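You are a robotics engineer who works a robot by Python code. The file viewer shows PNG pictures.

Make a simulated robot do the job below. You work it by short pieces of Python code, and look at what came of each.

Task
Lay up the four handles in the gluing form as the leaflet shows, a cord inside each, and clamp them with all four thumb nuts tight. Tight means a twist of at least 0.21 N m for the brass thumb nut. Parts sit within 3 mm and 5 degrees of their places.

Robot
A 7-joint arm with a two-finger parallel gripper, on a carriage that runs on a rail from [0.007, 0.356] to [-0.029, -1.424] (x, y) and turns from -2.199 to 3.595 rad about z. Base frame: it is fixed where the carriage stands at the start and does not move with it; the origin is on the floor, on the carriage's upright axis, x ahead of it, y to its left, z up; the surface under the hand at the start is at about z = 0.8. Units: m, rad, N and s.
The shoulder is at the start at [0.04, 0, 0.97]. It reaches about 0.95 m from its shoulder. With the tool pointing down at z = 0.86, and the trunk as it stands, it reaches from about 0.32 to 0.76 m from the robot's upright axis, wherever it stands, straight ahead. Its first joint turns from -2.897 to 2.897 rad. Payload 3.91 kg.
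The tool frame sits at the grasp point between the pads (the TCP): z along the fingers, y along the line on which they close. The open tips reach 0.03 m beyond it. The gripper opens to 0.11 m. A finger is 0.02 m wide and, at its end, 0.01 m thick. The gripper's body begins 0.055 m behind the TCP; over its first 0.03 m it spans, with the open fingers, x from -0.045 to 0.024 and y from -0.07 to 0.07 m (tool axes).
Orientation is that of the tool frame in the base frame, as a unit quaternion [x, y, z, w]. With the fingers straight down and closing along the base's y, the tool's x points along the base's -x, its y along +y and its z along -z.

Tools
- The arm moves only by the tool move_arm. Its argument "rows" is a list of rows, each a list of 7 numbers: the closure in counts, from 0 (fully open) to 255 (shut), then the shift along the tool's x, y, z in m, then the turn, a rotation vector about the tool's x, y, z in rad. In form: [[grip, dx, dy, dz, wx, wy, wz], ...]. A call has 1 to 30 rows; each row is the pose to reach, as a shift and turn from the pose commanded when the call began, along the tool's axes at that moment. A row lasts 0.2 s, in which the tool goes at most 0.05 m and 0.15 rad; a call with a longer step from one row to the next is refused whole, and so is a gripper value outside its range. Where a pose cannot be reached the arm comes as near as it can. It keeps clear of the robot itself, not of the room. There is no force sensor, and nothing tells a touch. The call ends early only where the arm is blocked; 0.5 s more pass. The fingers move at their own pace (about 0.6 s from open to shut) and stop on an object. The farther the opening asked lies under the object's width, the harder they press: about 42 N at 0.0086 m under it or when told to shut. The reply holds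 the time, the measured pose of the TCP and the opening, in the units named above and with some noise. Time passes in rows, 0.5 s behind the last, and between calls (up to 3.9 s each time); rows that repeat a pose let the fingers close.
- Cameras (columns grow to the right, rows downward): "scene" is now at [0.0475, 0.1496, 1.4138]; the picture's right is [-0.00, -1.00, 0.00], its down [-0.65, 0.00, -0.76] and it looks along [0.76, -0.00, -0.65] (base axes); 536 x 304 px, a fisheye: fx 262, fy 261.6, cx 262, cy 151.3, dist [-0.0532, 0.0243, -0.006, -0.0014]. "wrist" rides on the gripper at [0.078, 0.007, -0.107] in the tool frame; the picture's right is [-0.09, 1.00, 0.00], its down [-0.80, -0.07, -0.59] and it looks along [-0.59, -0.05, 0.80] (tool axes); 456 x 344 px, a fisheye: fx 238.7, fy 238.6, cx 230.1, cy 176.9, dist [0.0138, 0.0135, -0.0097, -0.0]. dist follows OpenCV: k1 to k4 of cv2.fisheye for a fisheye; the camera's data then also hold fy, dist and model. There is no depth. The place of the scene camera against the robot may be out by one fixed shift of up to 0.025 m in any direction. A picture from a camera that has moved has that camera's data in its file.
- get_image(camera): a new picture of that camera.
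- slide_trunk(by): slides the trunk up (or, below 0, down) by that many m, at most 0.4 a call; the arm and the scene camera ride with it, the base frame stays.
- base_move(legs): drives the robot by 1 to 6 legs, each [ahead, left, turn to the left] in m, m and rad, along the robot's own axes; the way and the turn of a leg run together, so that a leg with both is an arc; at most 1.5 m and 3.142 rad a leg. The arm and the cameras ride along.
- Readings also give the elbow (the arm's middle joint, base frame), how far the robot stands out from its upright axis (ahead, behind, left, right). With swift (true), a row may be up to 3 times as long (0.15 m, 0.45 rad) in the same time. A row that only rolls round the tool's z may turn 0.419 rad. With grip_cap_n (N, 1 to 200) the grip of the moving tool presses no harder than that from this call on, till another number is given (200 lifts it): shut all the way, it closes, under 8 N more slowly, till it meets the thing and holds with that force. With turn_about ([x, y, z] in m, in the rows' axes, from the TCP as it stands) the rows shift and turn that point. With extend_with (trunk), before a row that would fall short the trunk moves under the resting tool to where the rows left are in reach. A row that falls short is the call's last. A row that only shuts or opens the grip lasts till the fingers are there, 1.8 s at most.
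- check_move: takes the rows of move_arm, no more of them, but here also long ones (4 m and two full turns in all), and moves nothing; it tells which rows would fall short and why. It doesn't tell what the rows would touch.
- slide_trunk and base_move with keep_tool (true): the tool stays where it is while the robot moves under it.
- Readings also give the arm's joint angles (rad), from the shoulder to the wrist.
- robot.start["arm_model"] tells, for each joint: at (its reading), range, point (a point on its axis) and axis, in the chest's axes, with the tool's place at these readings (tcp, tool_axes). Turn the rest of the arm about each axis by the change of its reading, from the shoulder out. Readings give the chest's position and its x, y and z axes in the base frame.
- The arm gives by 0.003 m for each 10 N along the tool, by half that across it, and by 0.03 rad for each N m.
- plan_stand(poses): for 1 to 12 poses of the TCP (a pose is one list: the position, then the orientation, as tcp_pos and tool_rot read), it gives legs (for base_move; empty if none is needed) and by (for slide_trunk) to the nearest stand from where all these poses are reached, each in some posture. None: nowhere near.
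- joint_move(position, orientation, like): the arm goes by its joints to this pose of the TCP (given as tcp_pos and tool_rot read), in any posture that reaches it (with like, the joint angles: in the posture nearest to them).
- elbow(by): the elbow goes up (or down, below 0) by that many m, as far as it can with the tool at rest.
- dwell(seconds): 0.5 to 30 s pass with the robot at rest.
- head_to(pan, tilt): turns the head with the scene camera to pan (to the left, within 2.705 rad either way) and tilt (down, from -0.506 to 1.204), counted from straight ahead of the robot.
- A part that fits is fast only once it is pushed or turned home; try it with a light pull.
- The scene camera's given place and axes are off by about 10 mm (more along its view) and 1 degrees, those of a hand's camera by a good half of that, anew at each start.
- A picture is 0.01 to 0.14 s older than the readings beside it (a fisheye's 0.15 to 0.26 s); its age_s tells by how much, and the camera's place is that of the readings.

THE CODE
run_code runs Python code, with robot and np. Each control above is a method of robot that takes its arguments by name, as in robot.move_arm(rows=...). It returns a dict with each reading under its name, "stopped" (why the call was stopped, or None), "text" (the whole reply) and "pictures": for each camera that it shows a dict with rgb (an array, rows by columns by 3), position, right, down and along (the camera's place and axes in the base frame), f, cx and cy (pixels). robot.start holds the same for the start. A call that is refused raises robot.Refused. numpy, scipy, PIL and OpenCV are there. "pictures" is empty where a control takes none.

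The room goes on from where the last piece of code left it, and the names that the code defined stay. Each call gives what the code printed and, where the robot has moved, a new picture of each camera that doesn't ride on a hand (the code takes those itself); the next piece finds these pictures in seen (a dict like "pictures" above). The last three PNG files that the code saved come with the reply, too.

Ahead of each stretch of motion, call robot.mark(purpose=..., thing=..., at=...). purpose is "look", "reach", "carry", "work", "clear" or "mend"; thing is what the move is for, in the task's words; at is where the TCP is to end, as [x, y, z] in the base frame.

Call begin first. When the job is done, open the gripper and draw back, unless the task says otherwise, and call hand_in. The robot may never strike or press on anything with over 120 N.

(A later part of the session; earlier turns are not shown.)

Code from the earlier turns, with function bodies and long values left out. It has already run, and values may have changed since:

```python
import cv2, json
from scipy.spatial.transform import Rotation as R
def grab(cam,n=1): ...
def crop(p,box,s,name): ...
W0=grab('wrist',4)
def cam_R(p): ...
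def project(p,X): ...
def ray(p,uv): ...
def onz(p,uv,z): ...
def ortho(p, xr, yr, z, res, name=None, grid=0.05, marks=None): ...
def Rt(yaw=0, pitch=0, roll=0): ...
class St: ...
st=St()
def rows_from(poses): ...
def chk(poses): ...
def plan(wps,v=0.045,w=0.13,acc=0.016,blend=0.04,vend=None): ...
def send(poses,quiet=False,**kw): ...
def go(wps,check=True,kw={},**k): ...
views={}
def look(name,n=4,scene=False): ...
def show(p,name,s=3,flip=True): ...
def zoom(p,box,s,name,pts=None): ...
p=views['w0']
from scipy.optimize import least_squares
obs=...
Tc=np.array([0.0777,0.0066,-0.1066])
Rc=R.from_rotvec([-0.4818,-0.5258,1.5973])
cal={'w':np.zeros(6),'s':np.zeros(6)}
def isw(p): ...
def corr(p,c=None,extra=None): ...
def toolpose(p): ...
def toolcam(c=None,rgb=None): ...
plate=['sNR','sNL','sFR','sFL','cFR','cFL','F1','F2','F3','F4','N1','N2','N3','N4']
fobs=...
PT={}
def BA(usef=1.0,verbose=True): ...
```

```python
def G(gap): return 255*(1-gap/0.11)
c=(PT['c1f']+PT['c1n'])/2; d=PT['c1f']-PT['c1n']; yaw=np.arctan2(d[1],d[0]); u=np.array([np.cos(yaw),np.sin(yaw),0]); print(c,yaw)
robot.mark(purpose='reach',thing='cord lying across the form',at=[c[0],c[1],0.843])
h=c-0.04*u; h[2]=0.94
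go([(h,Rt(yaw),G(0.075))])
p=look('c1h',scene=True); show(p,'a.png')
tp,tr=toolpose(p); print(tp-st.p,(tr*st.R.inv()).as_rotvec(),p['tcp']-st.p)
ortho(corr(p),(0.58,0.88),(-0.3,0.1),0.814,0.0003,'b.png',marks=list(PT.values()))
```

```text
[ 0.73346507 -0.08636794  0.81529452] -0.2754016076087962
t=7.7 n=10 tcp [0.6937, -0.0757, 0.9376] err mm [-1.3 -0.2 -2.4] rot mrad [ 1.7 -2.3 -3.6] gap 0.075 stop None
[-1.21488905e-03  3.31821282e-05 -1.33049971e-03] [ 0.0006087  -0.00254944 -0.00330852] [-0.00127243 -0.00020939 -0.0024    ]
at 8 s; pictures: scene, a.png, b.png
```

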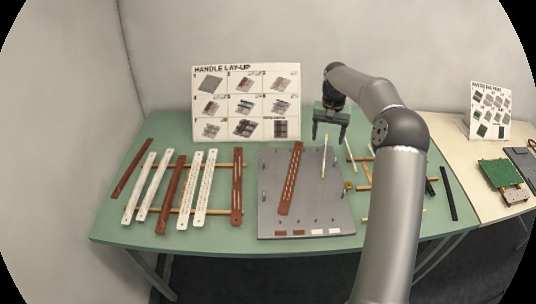

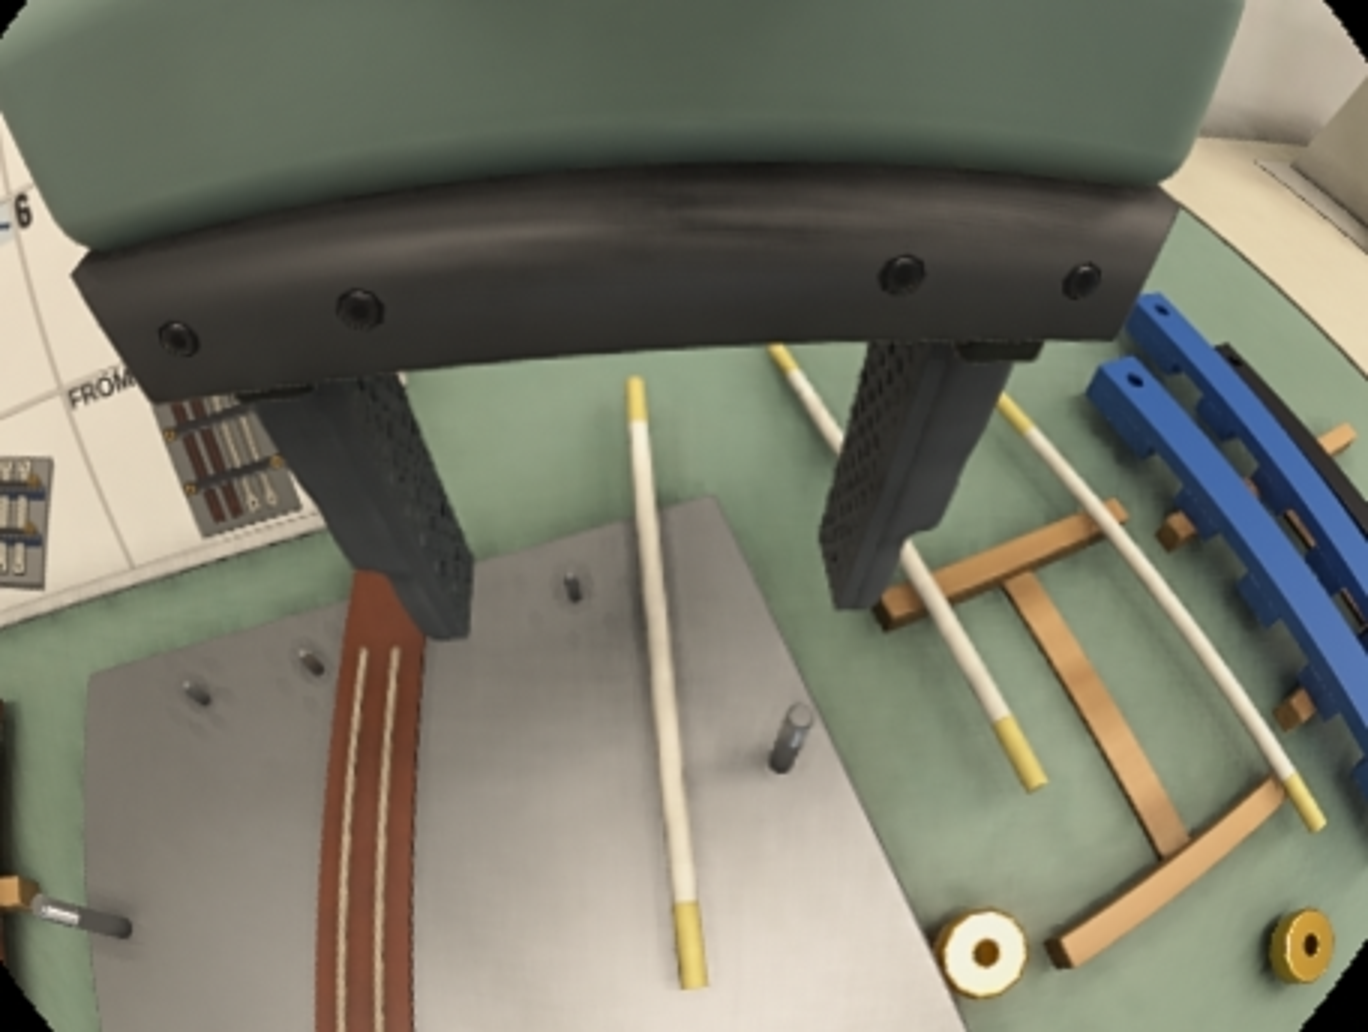

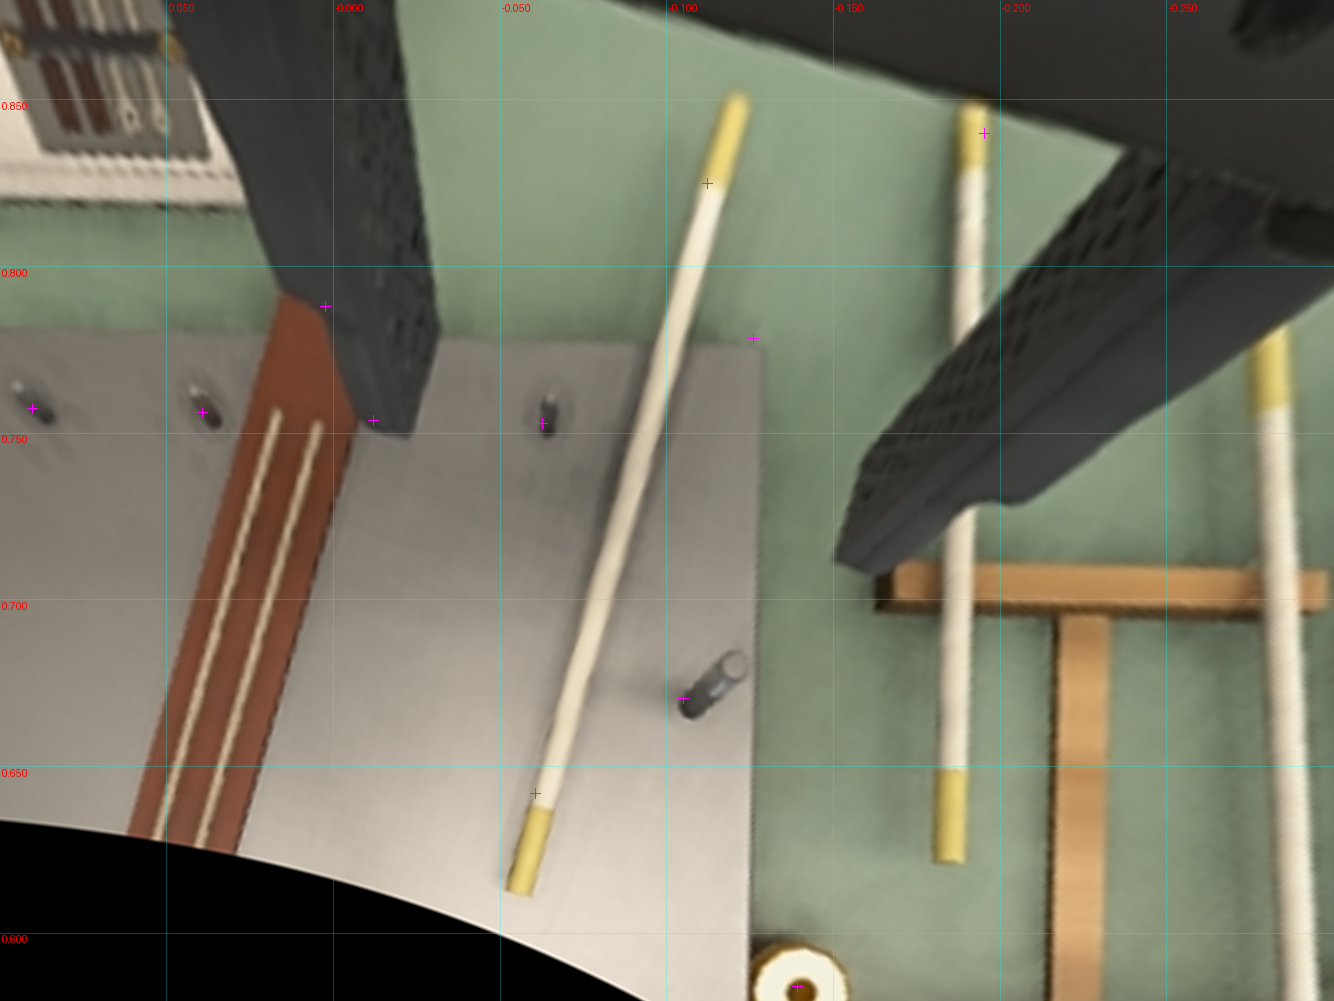

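```python
old=views['c1h']; p=look('c1h2',6,scene=True)
print(old['position'],p['position'],old['along'],p['along'],old['right'],p['right'],old['age_s'],p['age_s'])
a=cv2.cvtColor(old['rgb'],cv2.COLOR_RGB2GRAY).astype(np.float32); b=cv2.cvtColor(p['rgb'],cv2.COLOR_RGB2GRAY).astype(np.float32)
for box in ((0,130,10,120),(170,300,10,130),(300,450,10,130)):
    print(cv2.phaseCorrelate(a[box[2]:box[3],box[0]:box[1]].copy(),b[box[2]:box[3],box[0]:box[1]].copy(),cv2.createHanningWindow((box[1]-box[0],box[3]-box[2]),cv2.CV_32F)))
tp,tr=toolpose(p); print(tp-st.p,(tr*st.R.inv()).as_rotvec())
zoom(p,(170,0,330,230),6,'a.png'); zoom(p,(320,10,456,150),8,'b.png'); zoom(p,(0,0,200,255),5,'c.png')
```

```text
[ 0.6206 -0.0478  1.0451] [ 0.6206 -0.0478  1.0451] [ 0.5568 -0.2125 -0.803 ] [ 0.5568 -0.2125 -0.803 ] [0.3588 0.9334 0.0018] [0.3588 0.9334 0.0018] 0.193 0.193
((0.488751481977971, 0.013279381614459851), 0.995596831580739)
((0.4812693206229852, 0.014655759619287778), 0.9685403992217264)
((0.0060437864872397995, 0.011578204151980742), 0.9857779908710056)
[-1.21488905e-03  3.31821282e-05 -1.33049971e-03] [ 0.0006087  -0.00254944 -0.00330852]
at 8 s; pictures: a.png, b.png, c.png
```

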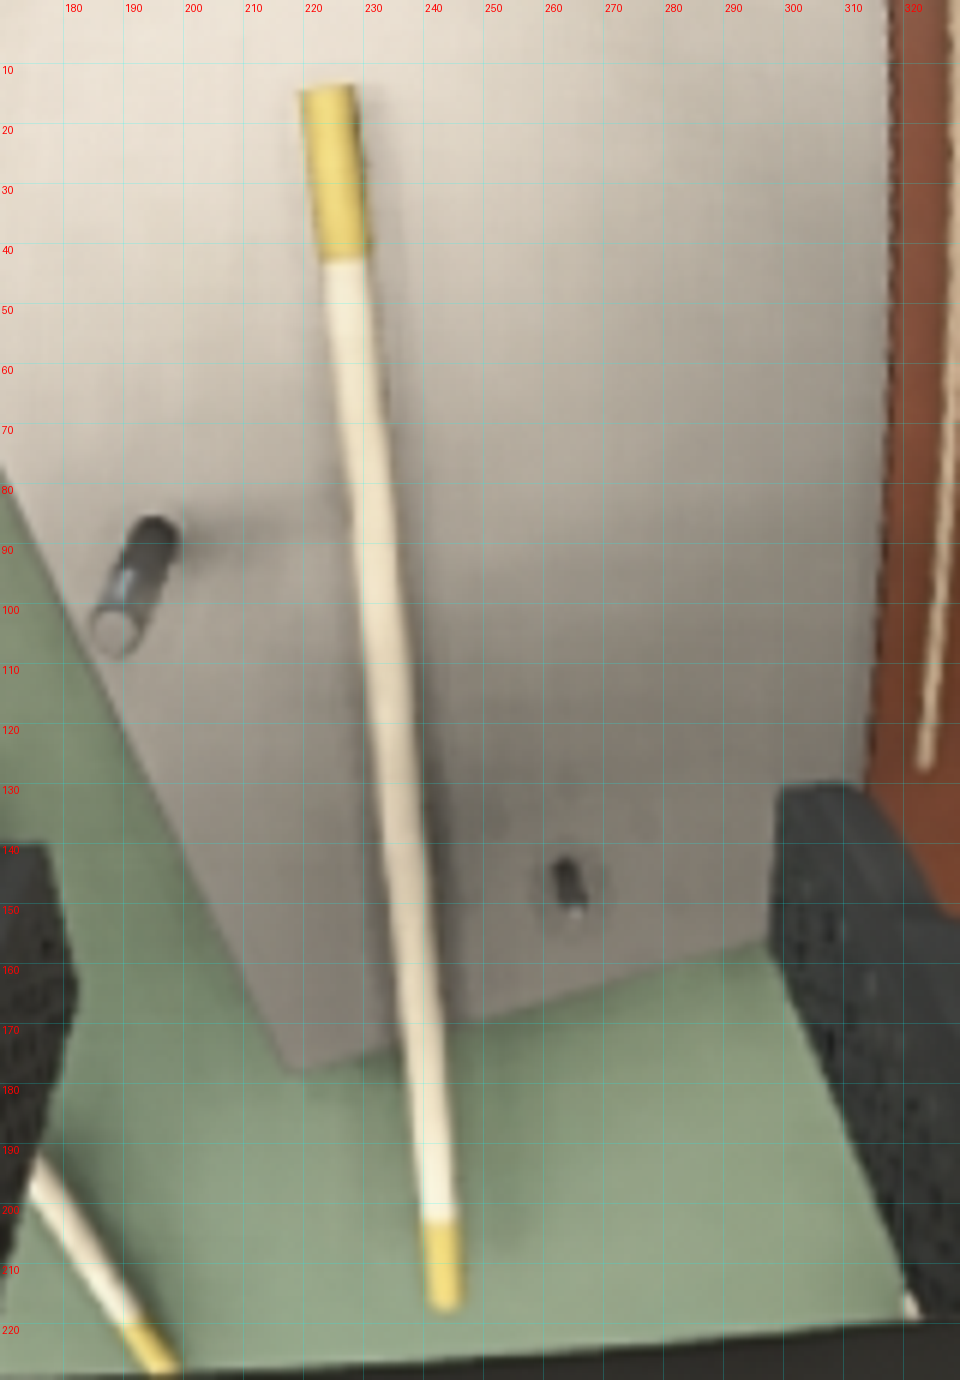

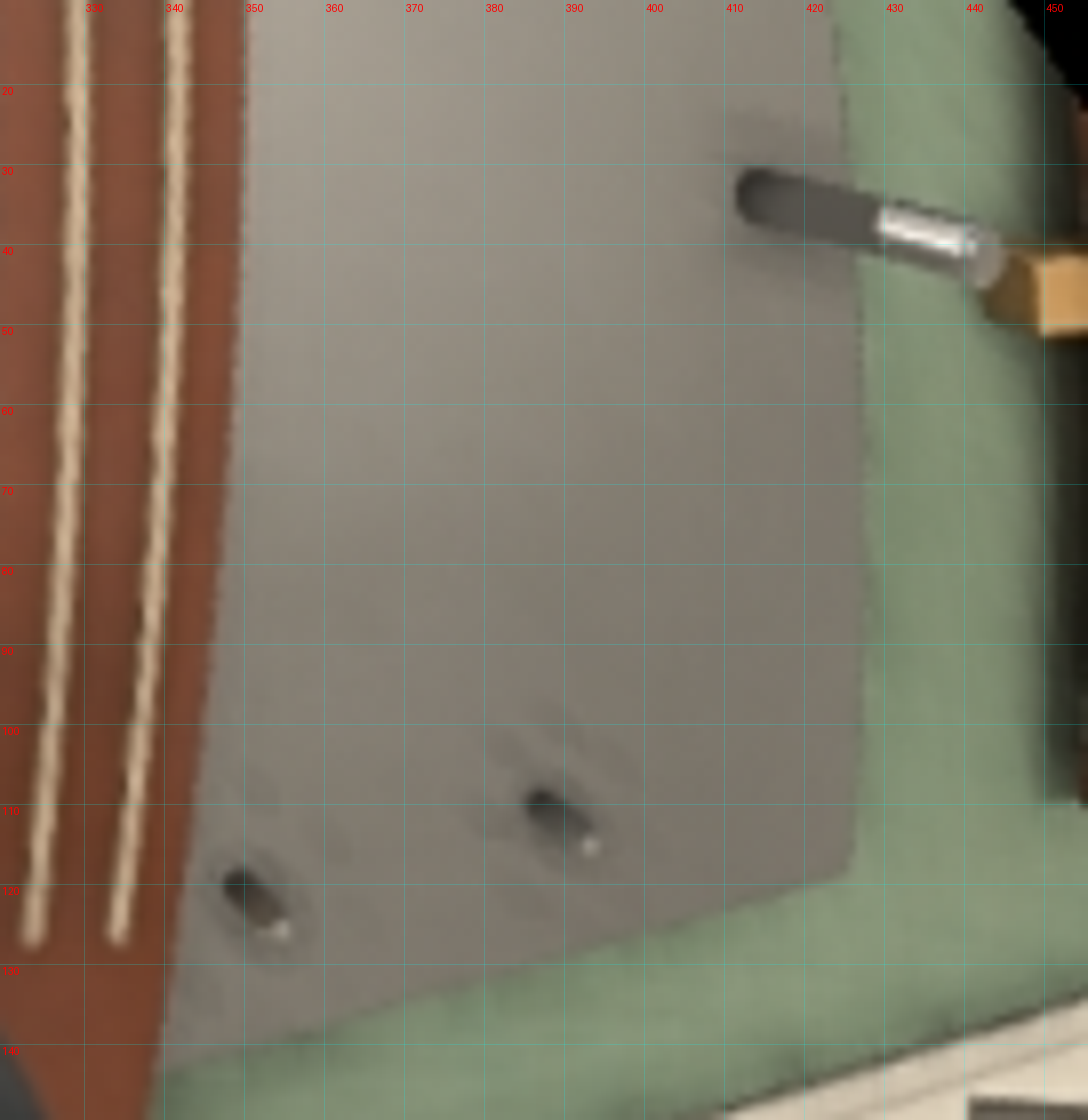

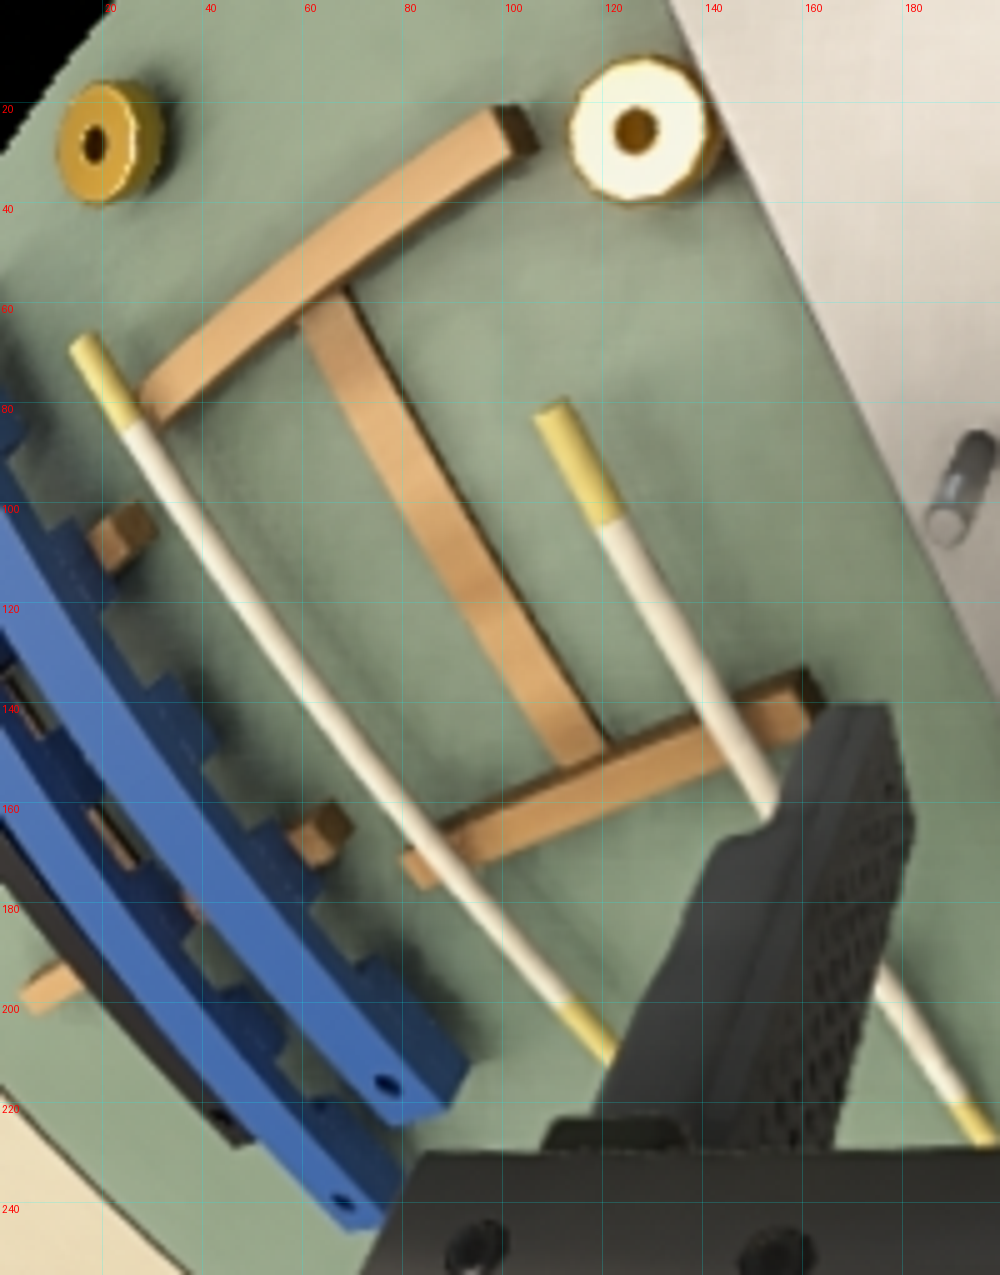

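```python
obs['c1h2']=dict(c1n=(227.0,42.8),c1f=(242.8,203.0),sFR=(195.3,89.5),sFRt=(188.7,105.0),F4=(263.7,144.5),F4t=(265.5,151.7),cFR=(217.8,178.8),c2f=(192.0,220.2),sFL=(414.5,33.9),sFLt=(442.6,41.8),
 F2=(349.3,120.3),F2t=(354.6,125.8),F1=(387.1,110.3),F1t=(393.4,115.3),cFL=(426.0,118.9),nutB=(18.5,28.5),nutA=(126.5,25.7),c3n=(27.3,84.3),c2n=(121.7,103.7),c3f=(113.5,200.1),b1f=(76.9,216.3),b2f=(68.1,240.1))
obs['s0'].update(c2n=(354.5,167.2),c3f=(369.0,147.0)); obs['leaf1'].update(F4t=(19.1,26.8),F3t=(45.1,13.7))
fobs=[((1,1,0.11),(324.7,129.5)),((-1,1,0.11),(321.8,154.7)),((1,-1,0.11),(151.6,143.0)),((-1,-1,0.11),(158.3,167.0)),
      ((1,1,0.075),(299.3,130.9)),((-1,1,0.075),(297.2,157.0)),((1,-1,0.075),(177.0,140.3)),((-1,-1,0.075),(182.3,164.0))]
# form model: cx,cy,yaw,z, pin half length, lane pitch, stud hx, stud hy, pin h, stud h
FM=np.array([0.602,0.017,-0.02,0.812,0.152,0.05,0.07,0.12,0.016,0.042])
def fpt(n,f=None):
    f=FM if f is None else f
    if n[0] in 'FN' and n[1] in '1234': l=[f[4]*(1 if n[0]=='F' else -1),(2.5-int(n[1]))*f[5],f[8] if n[-1]=='t' else 0]
    elif n[0]=='s' and n[1] in 'FN': l=[f[6]*(1 if n[1]=='F' else -1),f[7]*(1 if n[2]=='L' else -1),f[9] if n[-1]=='t' else 0]
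    else: return None
    c,s=np.cos(f[2]),np.sin(f[2]); return np.array([f[0]+c*l[0]-s*l[1],f[1]+s*l[0]+c*l[1],f[3]+l[2]])
EX={}; FG=np.array([0.0095,0.0,0.03])
def BA(usef=1.0,verbose=True,sp=0.0002,sr=0.0005,only=None):
    global FM,FG
    names=sorted({n for v in obs.values() for n in v if fpt(n) is None}); idx={n:i for i,n in enumerate(names)}
    X0=[]
    for n in names:
        if n in PT: X0.append(PT[n]); continue
        k=[k for k in obs if n in obs[k]][0]; X0.append(onz(corr(views[k]),obs[k][n],0.815))
    ks=list(obs); nk=len(ks); o=25+6*nk
    x0=np.r_[cal['w'],cal['s'],FM,FG,np.ravel([EX.get(k,np.zeros(6)) for k in ks]),np.ravel(X0)]
    uv={k:np.array(list(obs[k].values())) for k in ks}; fn={n for v in obs.values() for n in v if fpt(n) is not None}
    pi=[idx[n] for n in ('cFR','cFL')]
    def fres(x):
        q=toolcam(x[:6]); return project(q,[[P[0]*x[22],P[1]*(P[2]/2+x[23]),x[24]] for P,u in fobs])-np.array([u for P,u in fobs])
    def res(x,parts=False):
        X=x[o:].reshape(-1,3); out=[]; Fp={n:fpt(n,x[12:22]) for n in fn}
        for j,k in enumerate(ks):
            p=views[k]; q=corr(p,x[:6] if isw(p) else x[6:12],x[25+6*j:31+6*j]); out.append((project(q,[X[idx[n]] if n in idx else Fp[n] for n in obs[k]])-uv[k]).ravel()/0.3)
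        if parts: return out
        out.append(x[:3]/0.007); out.append(x[3:6]/0.012); out.append(x[6:9]/0.018); out.append(x[9:12]/0.018)
        out.append((X[pi,2]-x[15])/0.0004); out.append((X[:,2]-0.815)/0.1)
        out.append(usef*fres(x).ravel()/0.6); out.append((x[22:25]-[0.01,0,0.03])/[0.002,0.001,0.0007])
        out.append((x[25:o].reshape(-1,6)/[sp,sp,sp,sr,sr,sr]).ravel())
        return np.concatenate(out)
    s=least_squares(res,x0,loss='soft_l1',x_scale=0.001,max_nfev=25)
    x=s.x; cal['w']=x[:6]; cal['s']=x[6:12]; FM=x[12:22]; FG=x[22:25]; X=x[o:].reshape(-1,3)
    sd=np.sqrt(np.diag(np.linalg.pinv(s.jac.T@s.jac)))
    for n in names: PT[n]=X[idx[n]]
    for n in fn: PT[n]=fpt(n)
    print('cost',round(s.cost,1),'w',np.round(x[:6]*1000,1),'sd',np.round(sd[:6]*1000,1)); print('s',np.round(x[6:12]*1000,1))
    print('form',np.round(FM,4),'sd',np.round(sd[12:22]*1000,1)); print('cam in tool',np.round(toolcam()['position'],4),'FG',np.round(FG,4),'finger res max',np.abs(fres(x)).max().round(2))
    for j,(k,r) in enumerate(zip(ks,res(x,True))):
        EX[k]=x[25+6*j:31+6*j]
        r=r.reshape(-1,2)*0.3; print(' ',k,'rms %.2f'%np.sqrt((r**2).mean()),np.round(EX[k]*1000,1),{n:np.round(e,1).tolist() for n,e in zip(obs[k],r) if np.abs(e).max()>0.7})
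    if verbose:
        for n in (only or names): print(n,np.round(PT[n],4),np.round(sd[o+3*idx[n]:o+3+3*idx[n]]*1000,1))
np.set_printoptions(suppress=True,linewidth=170)
BA(0.0,False); BA(1.0,False,sp=0.001,sr=0.002); BA(1.0)
```

```text
cost 52.4 w [  6.7 -11.3   3.9  -7.9  -5.7  -1.6] sd [2.4 1.8 1.2 2.4 1.4 1.1]
s [-10.8   1.  -14.1  -0.3   9.3  23.9]
form [ 0.5971  0.0281 -0.0226  0.8053  0.1541  0.0506  0.0714  0.1217  0.0147  0.0443] sd [1.6 2.4 1.4 1.4 0.3 0.1 0.2 0.3 0.4 0.5]
cam in tool [ 0.0838  0.0139 -0.0968] FG [ 0.01 -0.    0.03] finger res max 19.11
  form1 rms 0.22 [-0.  -0.1  0.2 -0.3  0.  -0.6] {'sNL': [0.9, 0.2], 'N4': [-0.8, -0.2]}
  w0 rms 0.25 [ 0.   0.   0.   0.1 -0.   0.2] {'c1n': [0.9, -0.4]}
  leaf1 rms 0.45 [-0.   0.   0.  -0.1 -0.   0. ] {'c1f': [-0.1, -0.7], 'cFR': [-0.9, 0.8]}
  s0 rms 0.18 [-0.  0.  0.  0.  0. -0.] {}
  c1h2 rms 0.20 [ 0.   0.1 -0.6  0.2 -0.1  0.1] {}
cost 46.9 w [-4.8 -0.9  5.4 -5.7 -2.7 -0.7] sd [0.5 0.6 1.9 2.8 2.7 2.1]
s [ 4.5 -9.2 -9.7 -2.4  7.7 25.3]
form [ 0.6024  0.015  -0.0233  0.8124  0.153   0.0503  0.0708  0.1209  0.0146  0.0441] sd [1.6 1.  2.6 2.  0.5 0.2 0.3 0.4 0.4 0.5]
cam in tool [ 0.0756  0.0016 -0.1017] FG [0.0094 0.0009 0.0301] finger res max 0.65
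  form1 rms 0.19 [-1.  -1.6  1.  -1.3  0.9 -1.9] {'sNL': [0.7, 0.2]}
  w0 rms 0.24 [ 0.1  0.4 -0.3  0.1  0.5  1. ] {}
  leaf1 rms 0.45 [ 0.3  0.2  0.  -0.5  0.1  0.1] {'c1f': [-0.1, -1.2], 'cFR': [-0.8, 0.4]}
  s0 rms 0.18 [-0.  -0.   0.   0.1  0.  -0.2] {}
  c1h2 rms 0.16 [ 0.4  0.3 -0.6  0.7 -3.   0.5] {}
cost 68.2 w [-4.5 -0.8  5.5 -3.9 -4.4 -0.9] sd [0.3 0.5 1.2 2.3 1.5 1.4]
s [ 3.9 -9.8 -8.4 -3.9  9.2 24.9]
form [ 0.6021  0.0145 -0.0233  0.8121  0.1526  0.0502  0.0706  0.1208  0.0146  0.0443] sd [1.2 0.5 1.7 1.2 0.3 0.1 0.2 0.3 0.4 0.6]
cam in tool [ 0.0755  0.0019 -0.1017] FG [0.0094 0.0009 0.0302] finger res max 0.69
  form1 rms 0.20 [-0.7 -1.8  0.1 -1.3  0.4 -1.3] {'sNL': [0.8, 0.2]}
  w0 rms 0.33 [-0.   0.1  0.   0.3  0.   0.3] {'c1n': [1.3, -0.4]}
  leaf1 rms 0.45 [ 0.  -0.   0.  -0.1 -0.   0. ] {'c1f': [-0.1, -1.3], 'cFR': [-0.7, 0.4]}
  s0 rms 0.19 [-0. -0.  0.  0.  0. -0.] {}
  c1h2 rms 0.21 [ 0.4  0.1 -0.3  0.2 -0.5  0.2] {}
L1f [ 0.79   -0.0007  0.8142] [1.6 0.8 1.6]
L1n [0.4959 0.0812 0.8137] [1.3 0.8 2.2]
L2n [0.4659 0.2163 0.8135] [1.5 1.1 1.9]
L3n [0.4603 0.3245 0.8138] [1.6 1.5 2. ]
L4f [0.7519 0.3666 0.8125] [2.7 2.2 2.6]
U1f [0.7337 0.4294 0.8122] [2.6 2.4 2.5]
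b1f [ 0.751  -0.3425  0.8358] [1.6 2.3 2.2]
b1n [ 0.5136 -0.3404  0.8315] [1.  0.6 1.4]
b2f [ 0.7902 -0.4132  0.8359] [1.8 2.6 2.2]
b2n [ 0.5536 -0.3944  0.8323] [1.  0.6 1.5]
c1f [ 0.8243 -0.114   0.8151] [1.5 0.8 1.7]
c1n [ 0.6382 -0.0625  0.8188] [1.2 0.5 1.7]
c2f [ 0.8406 -0.1977  0.8036] [1.6 1.2 1.8]
c2n [ 0.6486 -0.1803  0.8226] [1.1 1.1 2.1]
c3f [ 0.7546 -0.2739  0.8209] [1.8 2.3 2.6]
c3n [ 0.567  -0.2864  0.8167] [1.1 0.6 1.4]
c4l [ 0.4379 -0.1706  0.8184] [1.1 0.6 1.4]
c4r [ 0.4392 -0.3598  0.8196] [1.  0.6 1.4]
cFL [0.7843 0.1496 0.812 ] [1.5 0.8 1.3]
cFR [ 0.7785 -0.1295  0.8119] [1.3 0.7 1.3]
k2n [ 0.4    -0.5136  0.8067] [1.1 1.1 2.9]
nutA [ 0.5823 -0.1411  0.8123] [1.1 0.6 1.5]
nutB [ 0.5039 -0.2583  0.8141] [1.  1.1 1.8]
nutC [ 0.4297 -0.2683  0.8117] [1.  0.6 1.4]
nutD [ 0.3919 -0.1702  0.8113] [1.1 0.6 1.3]
at 8 s; pictures: none, as the robot has not moved
```

```python
def tail(ps):
    # ease out so that the picture (0.2 s old) is of the arm at rest
    if len(ps)<2: return ps
    a,b=ps[-2],ps[-1]; out=ps[:-1]
    for f in (0.8,0.97): out.append((a[0]+(b[0]-a[0])*f, a[1]*R.from_rotvec((a[1].inv()*b[1]).as_rotvec()*f), b[2]))
    return out+[b]
def pose_now():
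    q=robot.get_image(camera='wrist')['pictures']['wrist']; return toolpose(q)
def go(wps,check=True,kw={},ease=True,**k):
    ps=plan(wps,**k)
    if ease: ps=tail(ps)
    if check:
        t=chk(ps[:30] if len(ps)<=30 else [ps[i] for i in np.linspace(0,len(ps)-1,30).astype(int)])
        if 'every row is in reach' not in t: print(t); raise RuntimeError('reach')
    r=send(ps,**kw); tp,tr=pose_now(); print('   by camera data: err mm',np.round((tp-st.p)*1000,1),'mrad',np.round((tr*st.R.inv()).as_rotvec()*1000,1))
    return r
def grip(g,**kw): return send([(st.p,st.R,g)],**kw)
c=(PT['c1f']+PT['c1n'])/2; d=PT['c1f']-PT['c1n']; yaw=np.arctan2(d[1],d[0]); print(c,yaw)
g1=np.array([c[0],c[1],0.8435])
go([(g1+[0,0,0.04],Rt(yaw),G(0.02)),(g1,Rt(yaw),G(0.02),0.012)],blend=0.02)
p=look('c1g',scene=True); show(p,'a.png'); zoom(p,(130,0,350,230),5,'b.png',pts=project(corr(p),list(PT.values())))
```

```text
[ 0.73127762 -0.08826811  0.81694202] -0.2698137933593449
t=9.4 n=8 tcp [0.7314, -0.0891, 0.8467] err mm [ 0.1 -0.8  3.2] rot mrad [ 2.  -0.3 -1. ] gap 0.0202 stop None
   by camera data: err mm [ 0.2 -2.1  1.1] mrad [ 2.5  0.6 -0.8]
at 9 s; pictures: scene, a.png, b.png
```

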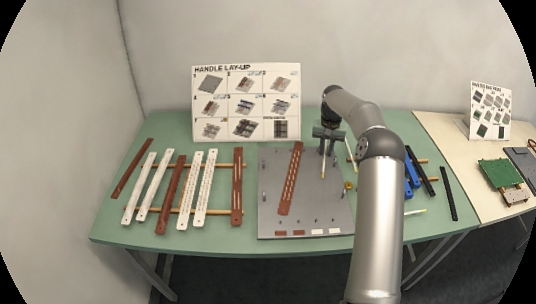

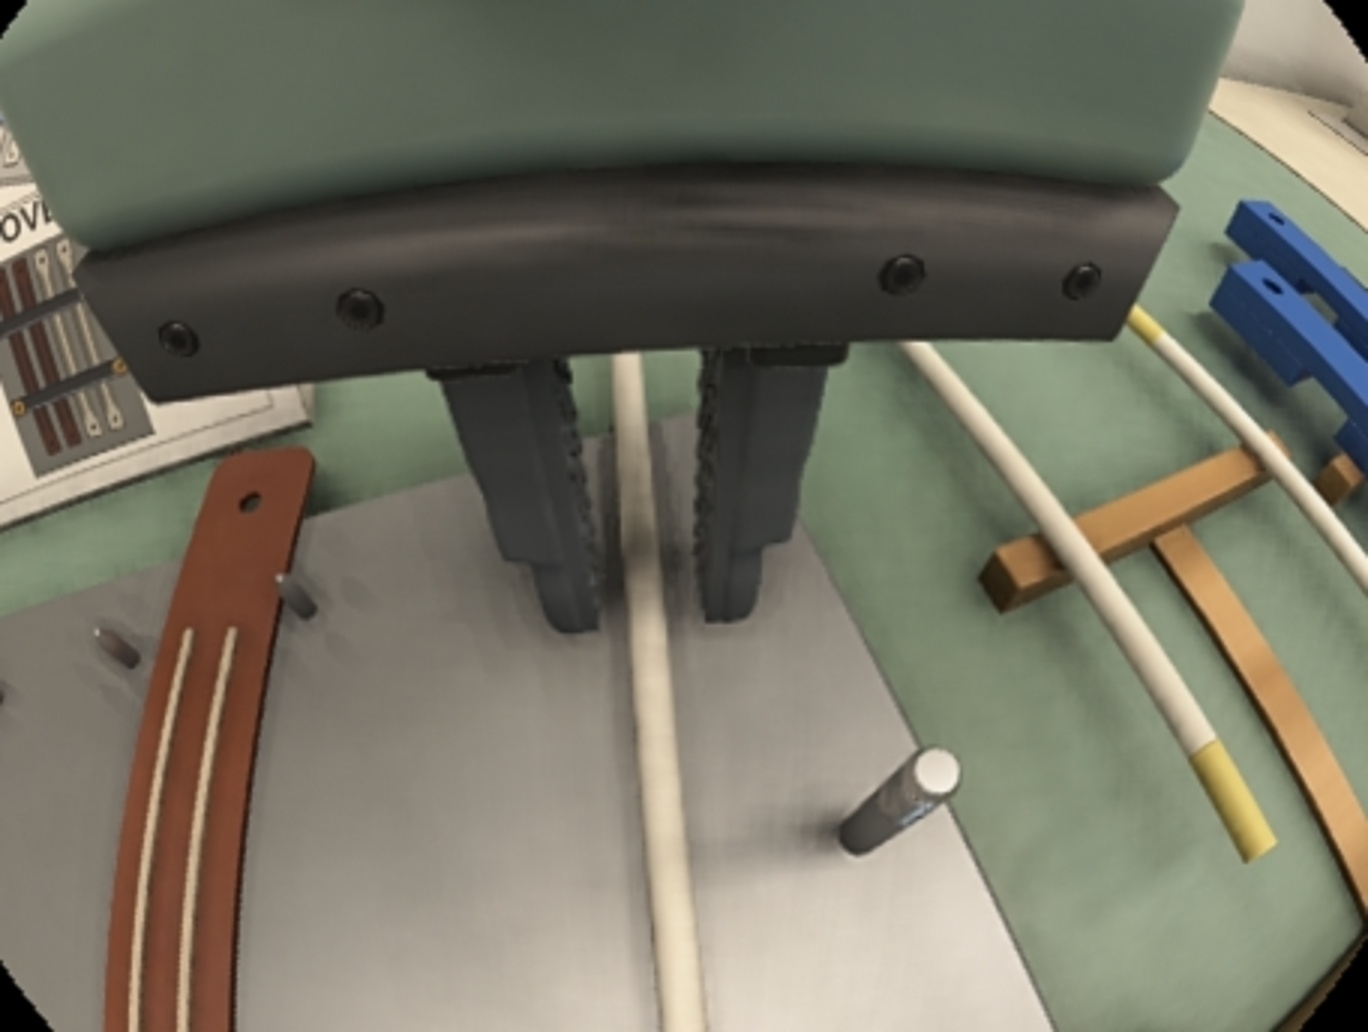

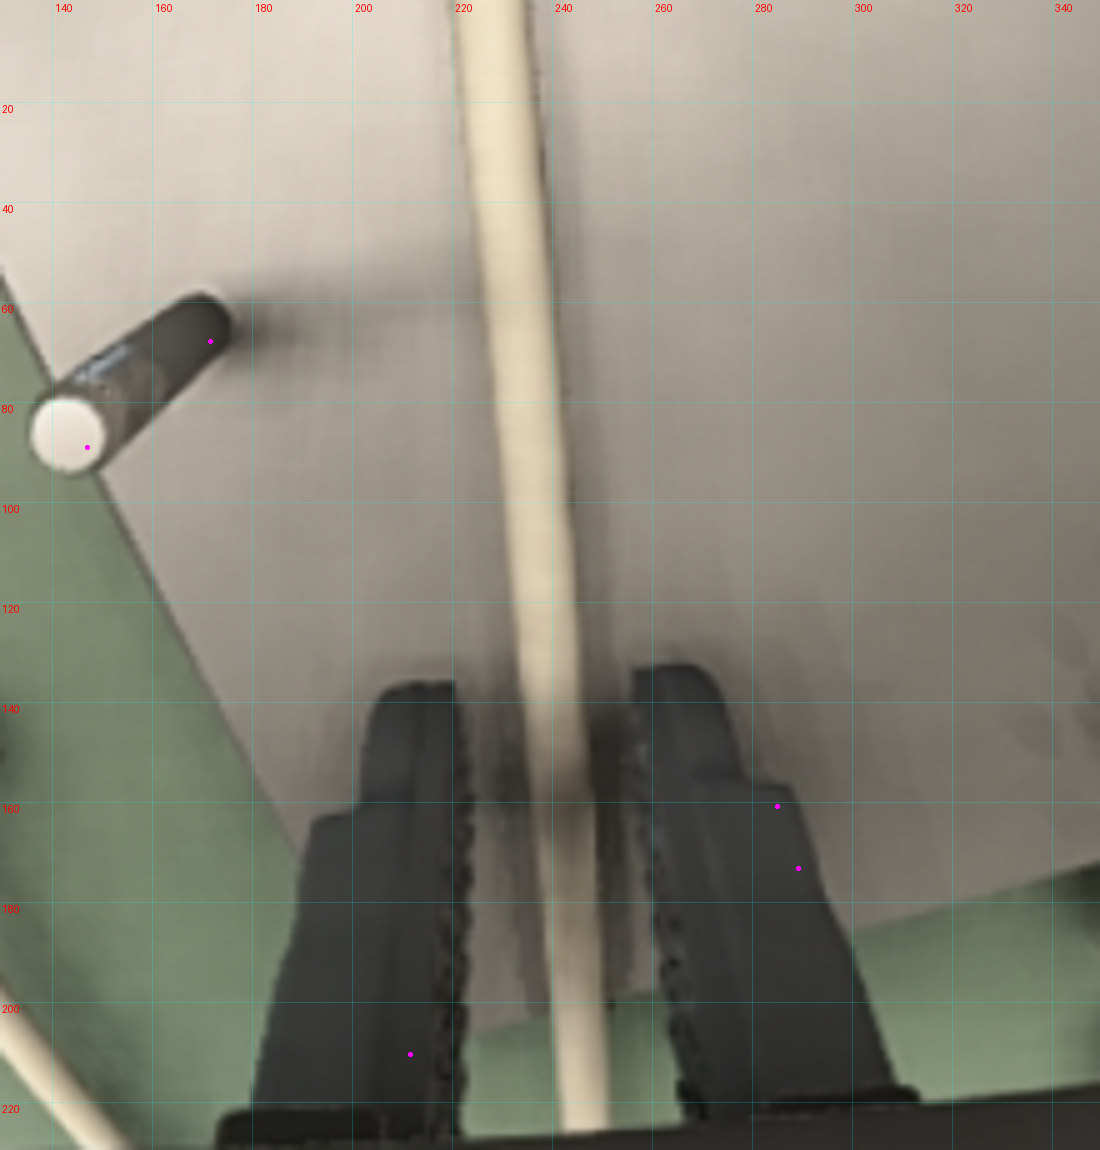

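```python
p=views['c1g']
zoom(p,(320,90,456,210),9,'a.png'); zoom(p,(0,40,180,290),5,'b.png'); zoom(p,(195,115,285,175),12,'c.png')
print(st.last['text'])
```

```text
clock: 9.4
tcp_pos: [0.7314, -0.0891, 0.8467]
tool_rot: [0.135, 0.991, 0.001, 0.0]
finger_gap: 0.0202
joint angles: [0.278, 1.054, 0.365, 0.876, -0.33, 1.257, 0.284]
elbow: [0.3763, -0.0835, 1.1269]
joints allow a turn about the tool's z of: [2.967, -3.491]
trunk travel left (down, up): [-0.415, 0.175]
robot x, y, heading: [0.0023, -0.0011, -0.003]
stands out: [0.779, 0.209, 0.568, 1.636]
chest position: [0.0007, -0.0001, 0.9695]
chest axes: [[1.0, 0.0, 0.0002], [0.0, 1.0, 0.0], [-0.0002, 0.0, 1.0]]
head pan, tilt: [-0.003, 0.71]
at 9 s; pictures: a.png, b.png, c.png
```

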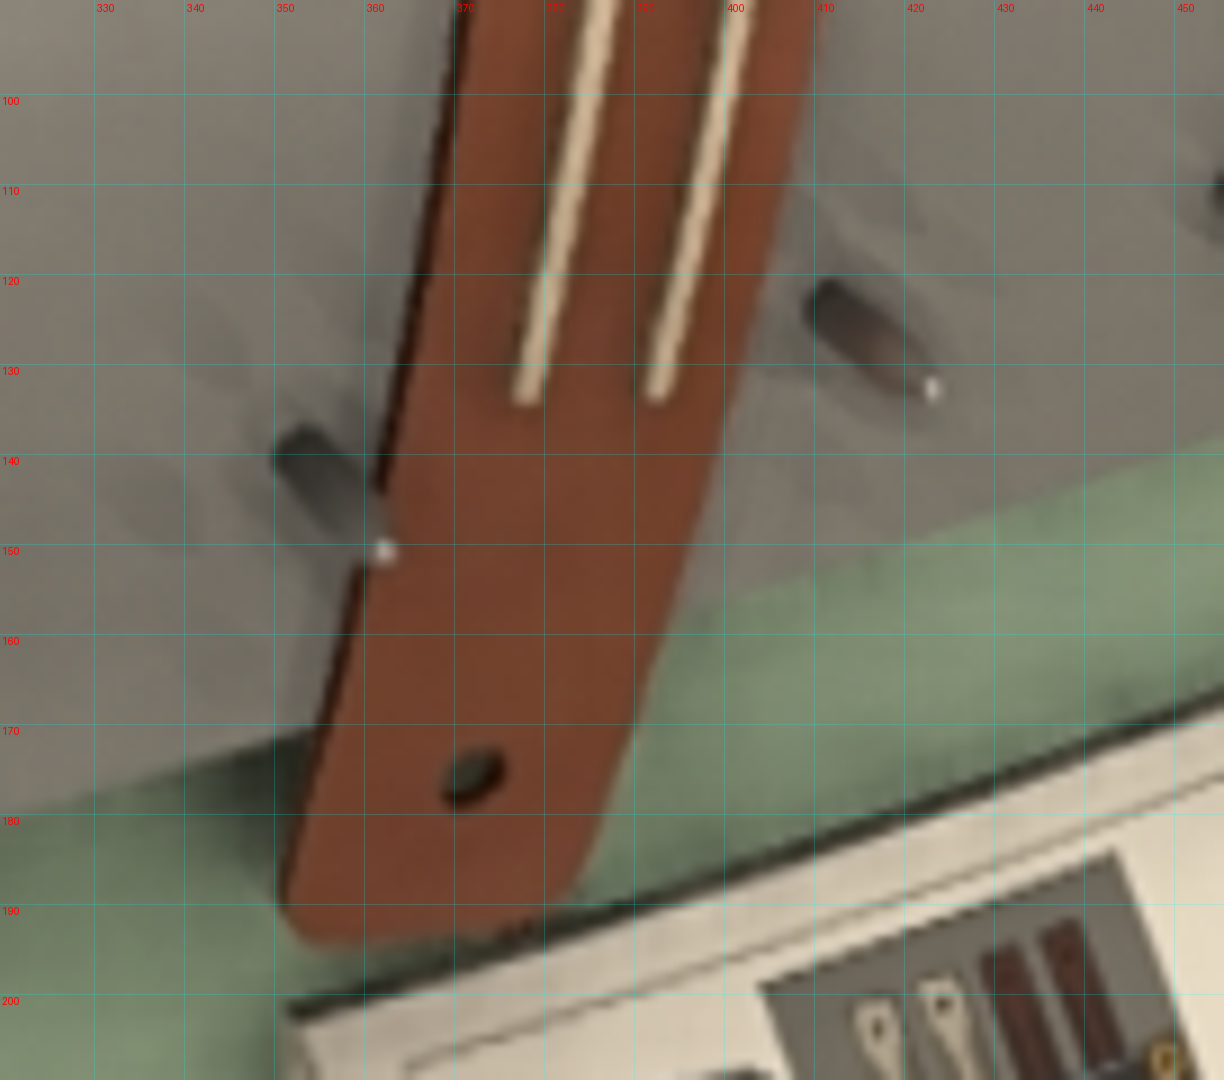

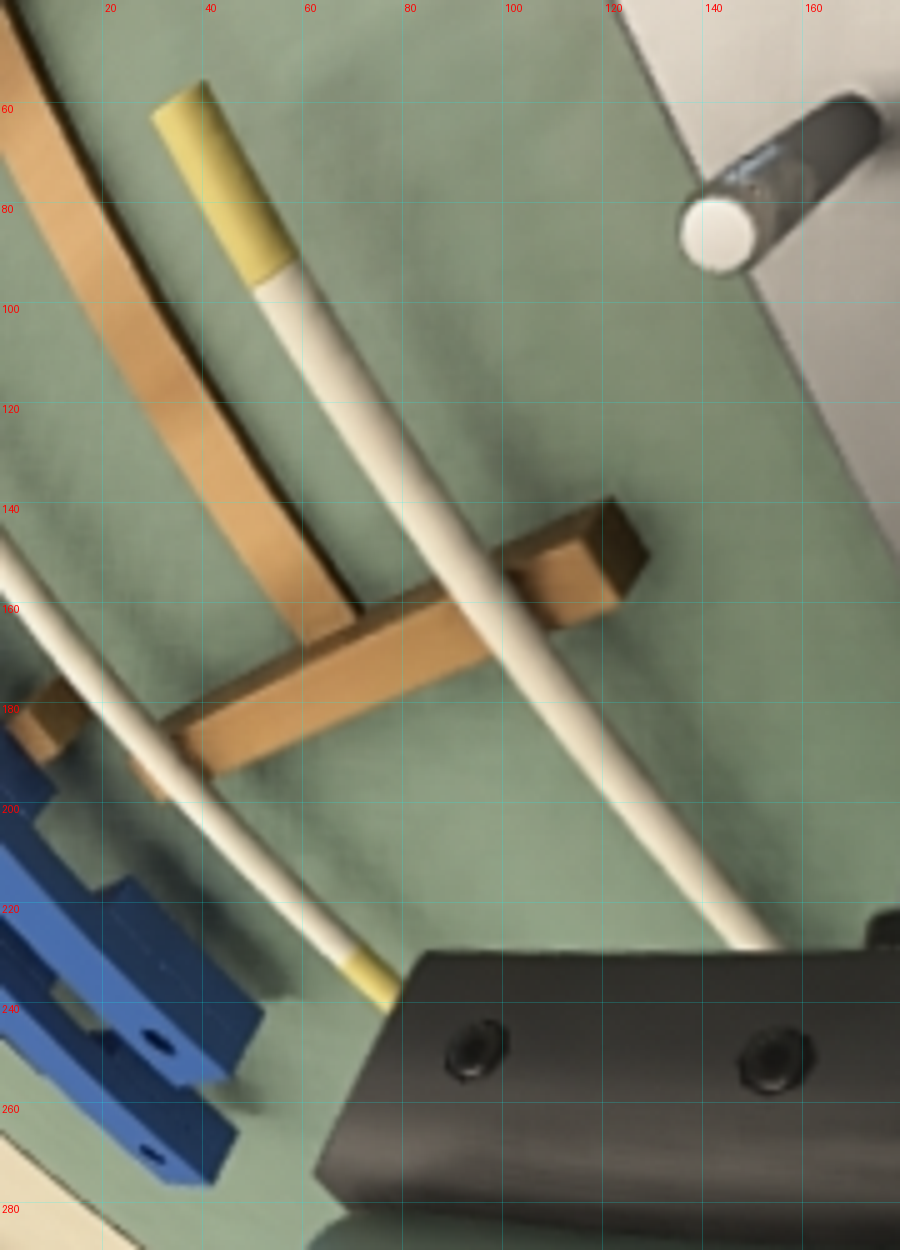

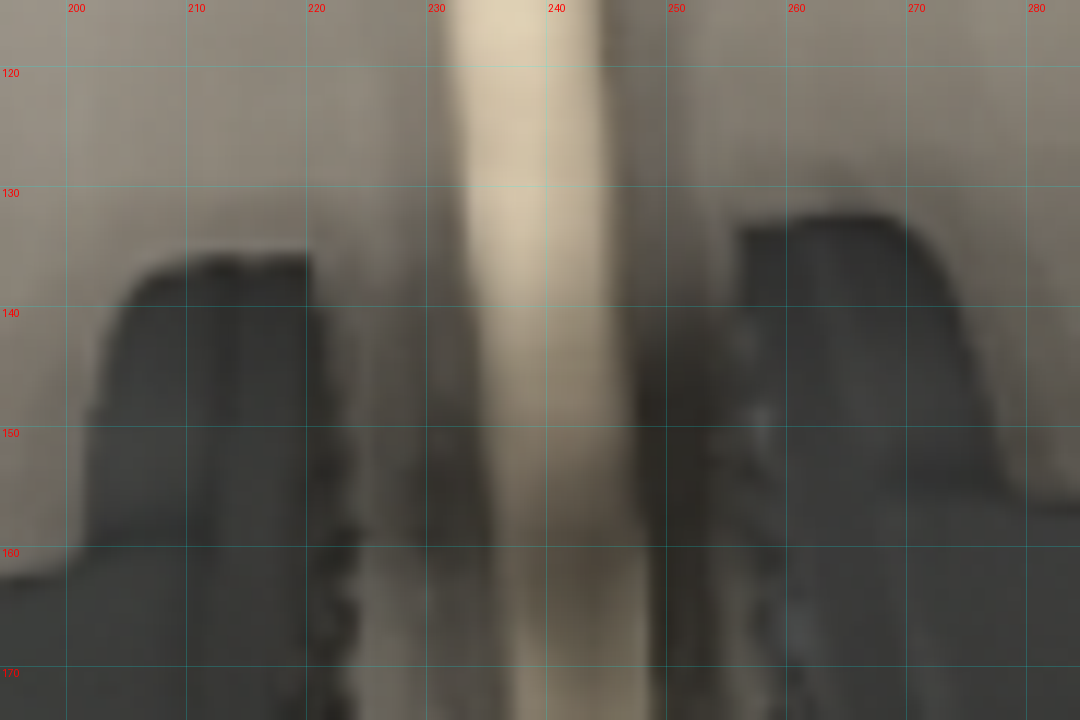

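```python
obs['c1g']=dict(F3=(352.8,139.7),F3t=(362.3,150.7),F2=(411.3,123.4),F2t=(423.2,132.6),L1f=(372.2,175.9),sFRt=(143.1,86.3),sFR=(169.9,64.1),b1f=(31.1,247.9),b2f=(29.7,270.3),c3f=(69.9,231.1))
fobs+=[((1,1,0.0201),(255.9,133.4)),((1,-1,0.0201),(220.5,135.6))]
for k in obs:
    for n in ('c1n','c1f'): 
        if k in('w0','leaf1') and n in obs[k]: obs[k].pop(n)
AM=robot.start['arm_model']
def FK(q,chest=(0.0009,-0.0001,0.9692),CR=R.identity()):
    Rr=R.identity(); t=np.zeros(3)
    for i in range(7):
        a=np.array(AM['axis'][i]); a/=np.linalg.norm(a); pt=np.array(AM['point'][i]); Ri=R.from_rotvec(a*(q[i]-AM['at'][i]))
        t=t+Rr.apply(pt-Ri.apply(pt)); Rr=Rr*Ri
    return CR.apply(Rr.apply(AM['tcp'])+t)+chest, CR*Rr*R.from_matrix(np.array(AM['tool_axes']).T)
for p_,R_,tp,tr,q in st.log:
    a,b=FK(q); print('FK-cmd',np.round((a-p_)*1000,1),np.round((b*R_.inv()).as_rotvec()*1000,1),'read-cmd',np.round((tp-p_)*1000,1),np.round((R.from_quat(tr)*R_.inv()).as_rotvec()*1000,1))
raw={}
def setpose(k,pos,Rr):
    p=views[k]; raw.setdefault(k,(p['position'].copy(),cam_R(p))); p['position']=pos+Rr.apply(Tc); p['right'],p['down'],p['along']=(Rr*Rc).as_matrix().T
wk=['w0','form1','leaf1','c1h2','c1g']
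print('camera data'); EX.clear(); BA(1.0,False,sp=0.001,sr=0.002)
for k in wk:
    tp,tr=toolpose(views[k]); print(k,'cam-cmd',np.round((tp-views[k]['cmd'][0])*1000,1),np.round((tr*views[k]['cmd'][1].inv()).as_rotvec()*1000,1))
for k in wk: setpose(k,*views[k]['cmd'])
print('commanded'); EX.clear(); BA(1.0,False,sp=0.001,sr=0.002)
Q={'w0':AM['at'],'form1':st.log[0][4],'leaf1':st.log[1][4],'c1h2':st.log[2][4],'c1g':st.log[3][4]}
for k in wk: setpose(k,*FK(Q[k]))
print('FK'); EX.clear(); BA(1.0,False,sp=0.001,sr=0.002)
```

```text
FK-cmd [ 2.3  2.3 -0.6] [-1.5 -0.1  0.1] read-cmd [ 1.8  2.  -0.4] [-2.  0.  0.]
FK-cmd [1.2 0.2 0.1] [-1.4  3.   0.7] read-cmd [0.2 0.4 0. ] [-1.9  5.  -0.7]
FK-cmd [-1.1  0.4 -3. ] [ 3.6 -3.1 -4.6] read-cmd [-1.3 -0.2 -2.4] [ 1.7 -2.3 -3.6]
FK-cmd [ 1.8 -1.1  1. ] [ 2.2 -1.2 -0.4] read-cmd [ 0.1 -0.8  3.2] [ 2.  -0.3 -1. ]
camera data
cost 49.9 w [-4.7 -0.6  5.2 -4.6 -3.8 -1.1] sd [0.4 0.6 1.3 2.7 2.4 2. ]
s [  5.  -10.6  -8.7  -4.5   8.   24.8]
form [ 0.6014  0.0144 -0.0224  0.8131  0.1525  0.0502  0.0705  0.1205  0.0146  0.0447] sd [1.1 0.8 2.5 1.5 0.5 0.2 0.3 0.4 0.3 0.5]
cam in tool [ 0.0755  0.0017 -0.1021] FG [0.0094 0.0009 0.03  ] finger res max 0.62
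  form1 rms 0.18 [-1.  -2.1  0.7 -0.7  1.4 -1. ] {}
  w0 rms 0.24 [0.1 0.5 0.  0.5 0.2 0.7] {'sNRt': [0.7, 0.6]}
  leaf1 rms 0.30 [-0.1 -0.   0.2 -0.8  0.2 -0.3] {}
  s0 rms 0.19 [-0.  -0.   0.   0.1  0.1 -0.2] {}
  c1h2 rms 0.17 [ 0.  -0.1 -0.6  1.4 -1.2  1.8] {}
  c1g rms 0.28 [ 1.3  0.7 -0.3 -1.2 -0.9 -1.6] {'sFR': [-0.4, 1.1]}
w0 cam-cmd [-0.1 -0.9  0.7] [-0.4 -0.3 -0.1]
form1 cam-cmd [ 2.3  2.4 -1.3] [-2.   0.7 -0.1]
leaf1 cam-cmd [ 0.4  0.6 -0.2] [-0.8  3.4  0.7]
c1h2 cam-cmd [-1.2  0.  -1.3] [ 0.6 -2.5 -3.3]
c1g cam-cmd [ 0.2 -2.1  1.1] [ 2.5  0.6 -0.8]
commanded
cost 51.2 w [-5.  -0.5  5.  -4.  -2.2 -0.8] sd [0.4 0.6 1.3 2.7 2.4 2. ]
s [  7.1 -10.1 -10.5  -3.8   4.9  24.9]
form [ 0.6008  0.0149 -0.0207  0.8135  0.1527  0.0502  0.0707  0.1206  0.0146  0.0448] sd [1.2 0.8 2.3 1.6 0.5 0.2 0.3 0.4 0.3 0.5]
cam in tool [ 0.0756  0.0014 -0.1023] FG [0.0094 0.001  0.0299] finger res max 0.65
  form1 rms 0.18 [ 0.3  0.  -0.1 -1.7  0.9  0.3] {}
  w0 rms 0.24 [ 0.1 -0.1  0.3 -0.3 -0.1  1.3] {'sNRt': [0.8, 0.7]}
  leaf1 rms 0.34 [-0.4  0.2 -0.  -0.6  0.6 -0.3] {'cFR': [-0.7, 0.3]}
  s0 rms 0.19 [-0.  -0.   0.   0.1  0.  -0.2] {}
  c1h2 rms 0.18 [-1.3  0.5 -1.7  1.6 -1.9 -0.3] {}
  c1g rms 0.28 [ 1.2 -0.9  1.1  0.1 -0.7 -1.5] {'sFR': [-0.5, 1.1]}
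FK
cost 48.4 w [-4.8 -0.5  4.9 -4.  -3.4 -0.8] sd [0.4 0.6 1.3 2.7 2.3 2. ]
s [  5.4 -11.   -8.4  -4.3   7.   25.7]
form [ 0.602   0.015  -0.0227  0.8133  0.1525  0.0502  0.0705  0.1205  0.0146  0.0446] sd [1.  0.8 2.5 1.5 0.5 0.2 0.3 0.4 0.3 0.5]
cam in tool [ 0.0756  0.0016 -0.1023] FG [0.0094 0.001  0.0299] finger res max 0.64
  form1 rms 0.18 [-0.4 -1.8 -0.2 -0.4  1.6 -1.1] {}
  w0 rms 0.25 [-0.1  0.6  0.1  0.7  0.3  1. ] {'sNRt': [0.8, 0.6]}
  leaf1 rms 0.32 [-0.1  0.4 -0.2  0.   0.4 -0.2] {'cFR': [-0.7, 0.2]}
  s0 rms 0.18 [ 0.  -0.   0.   0.1  0.1 -0.2] {}
  c1h2 rms 0.16 [ 0.2 -0.1  0.6 -0.4 -2.2  3.3] {}
  c1g rms 0.28 [ 0.4  0.1 -0.4 -0.5 -0.4 -2. ] {'sFR': [-0.5, 1.0]}
at 9 s; pictures: none, as the robot has not moved
```

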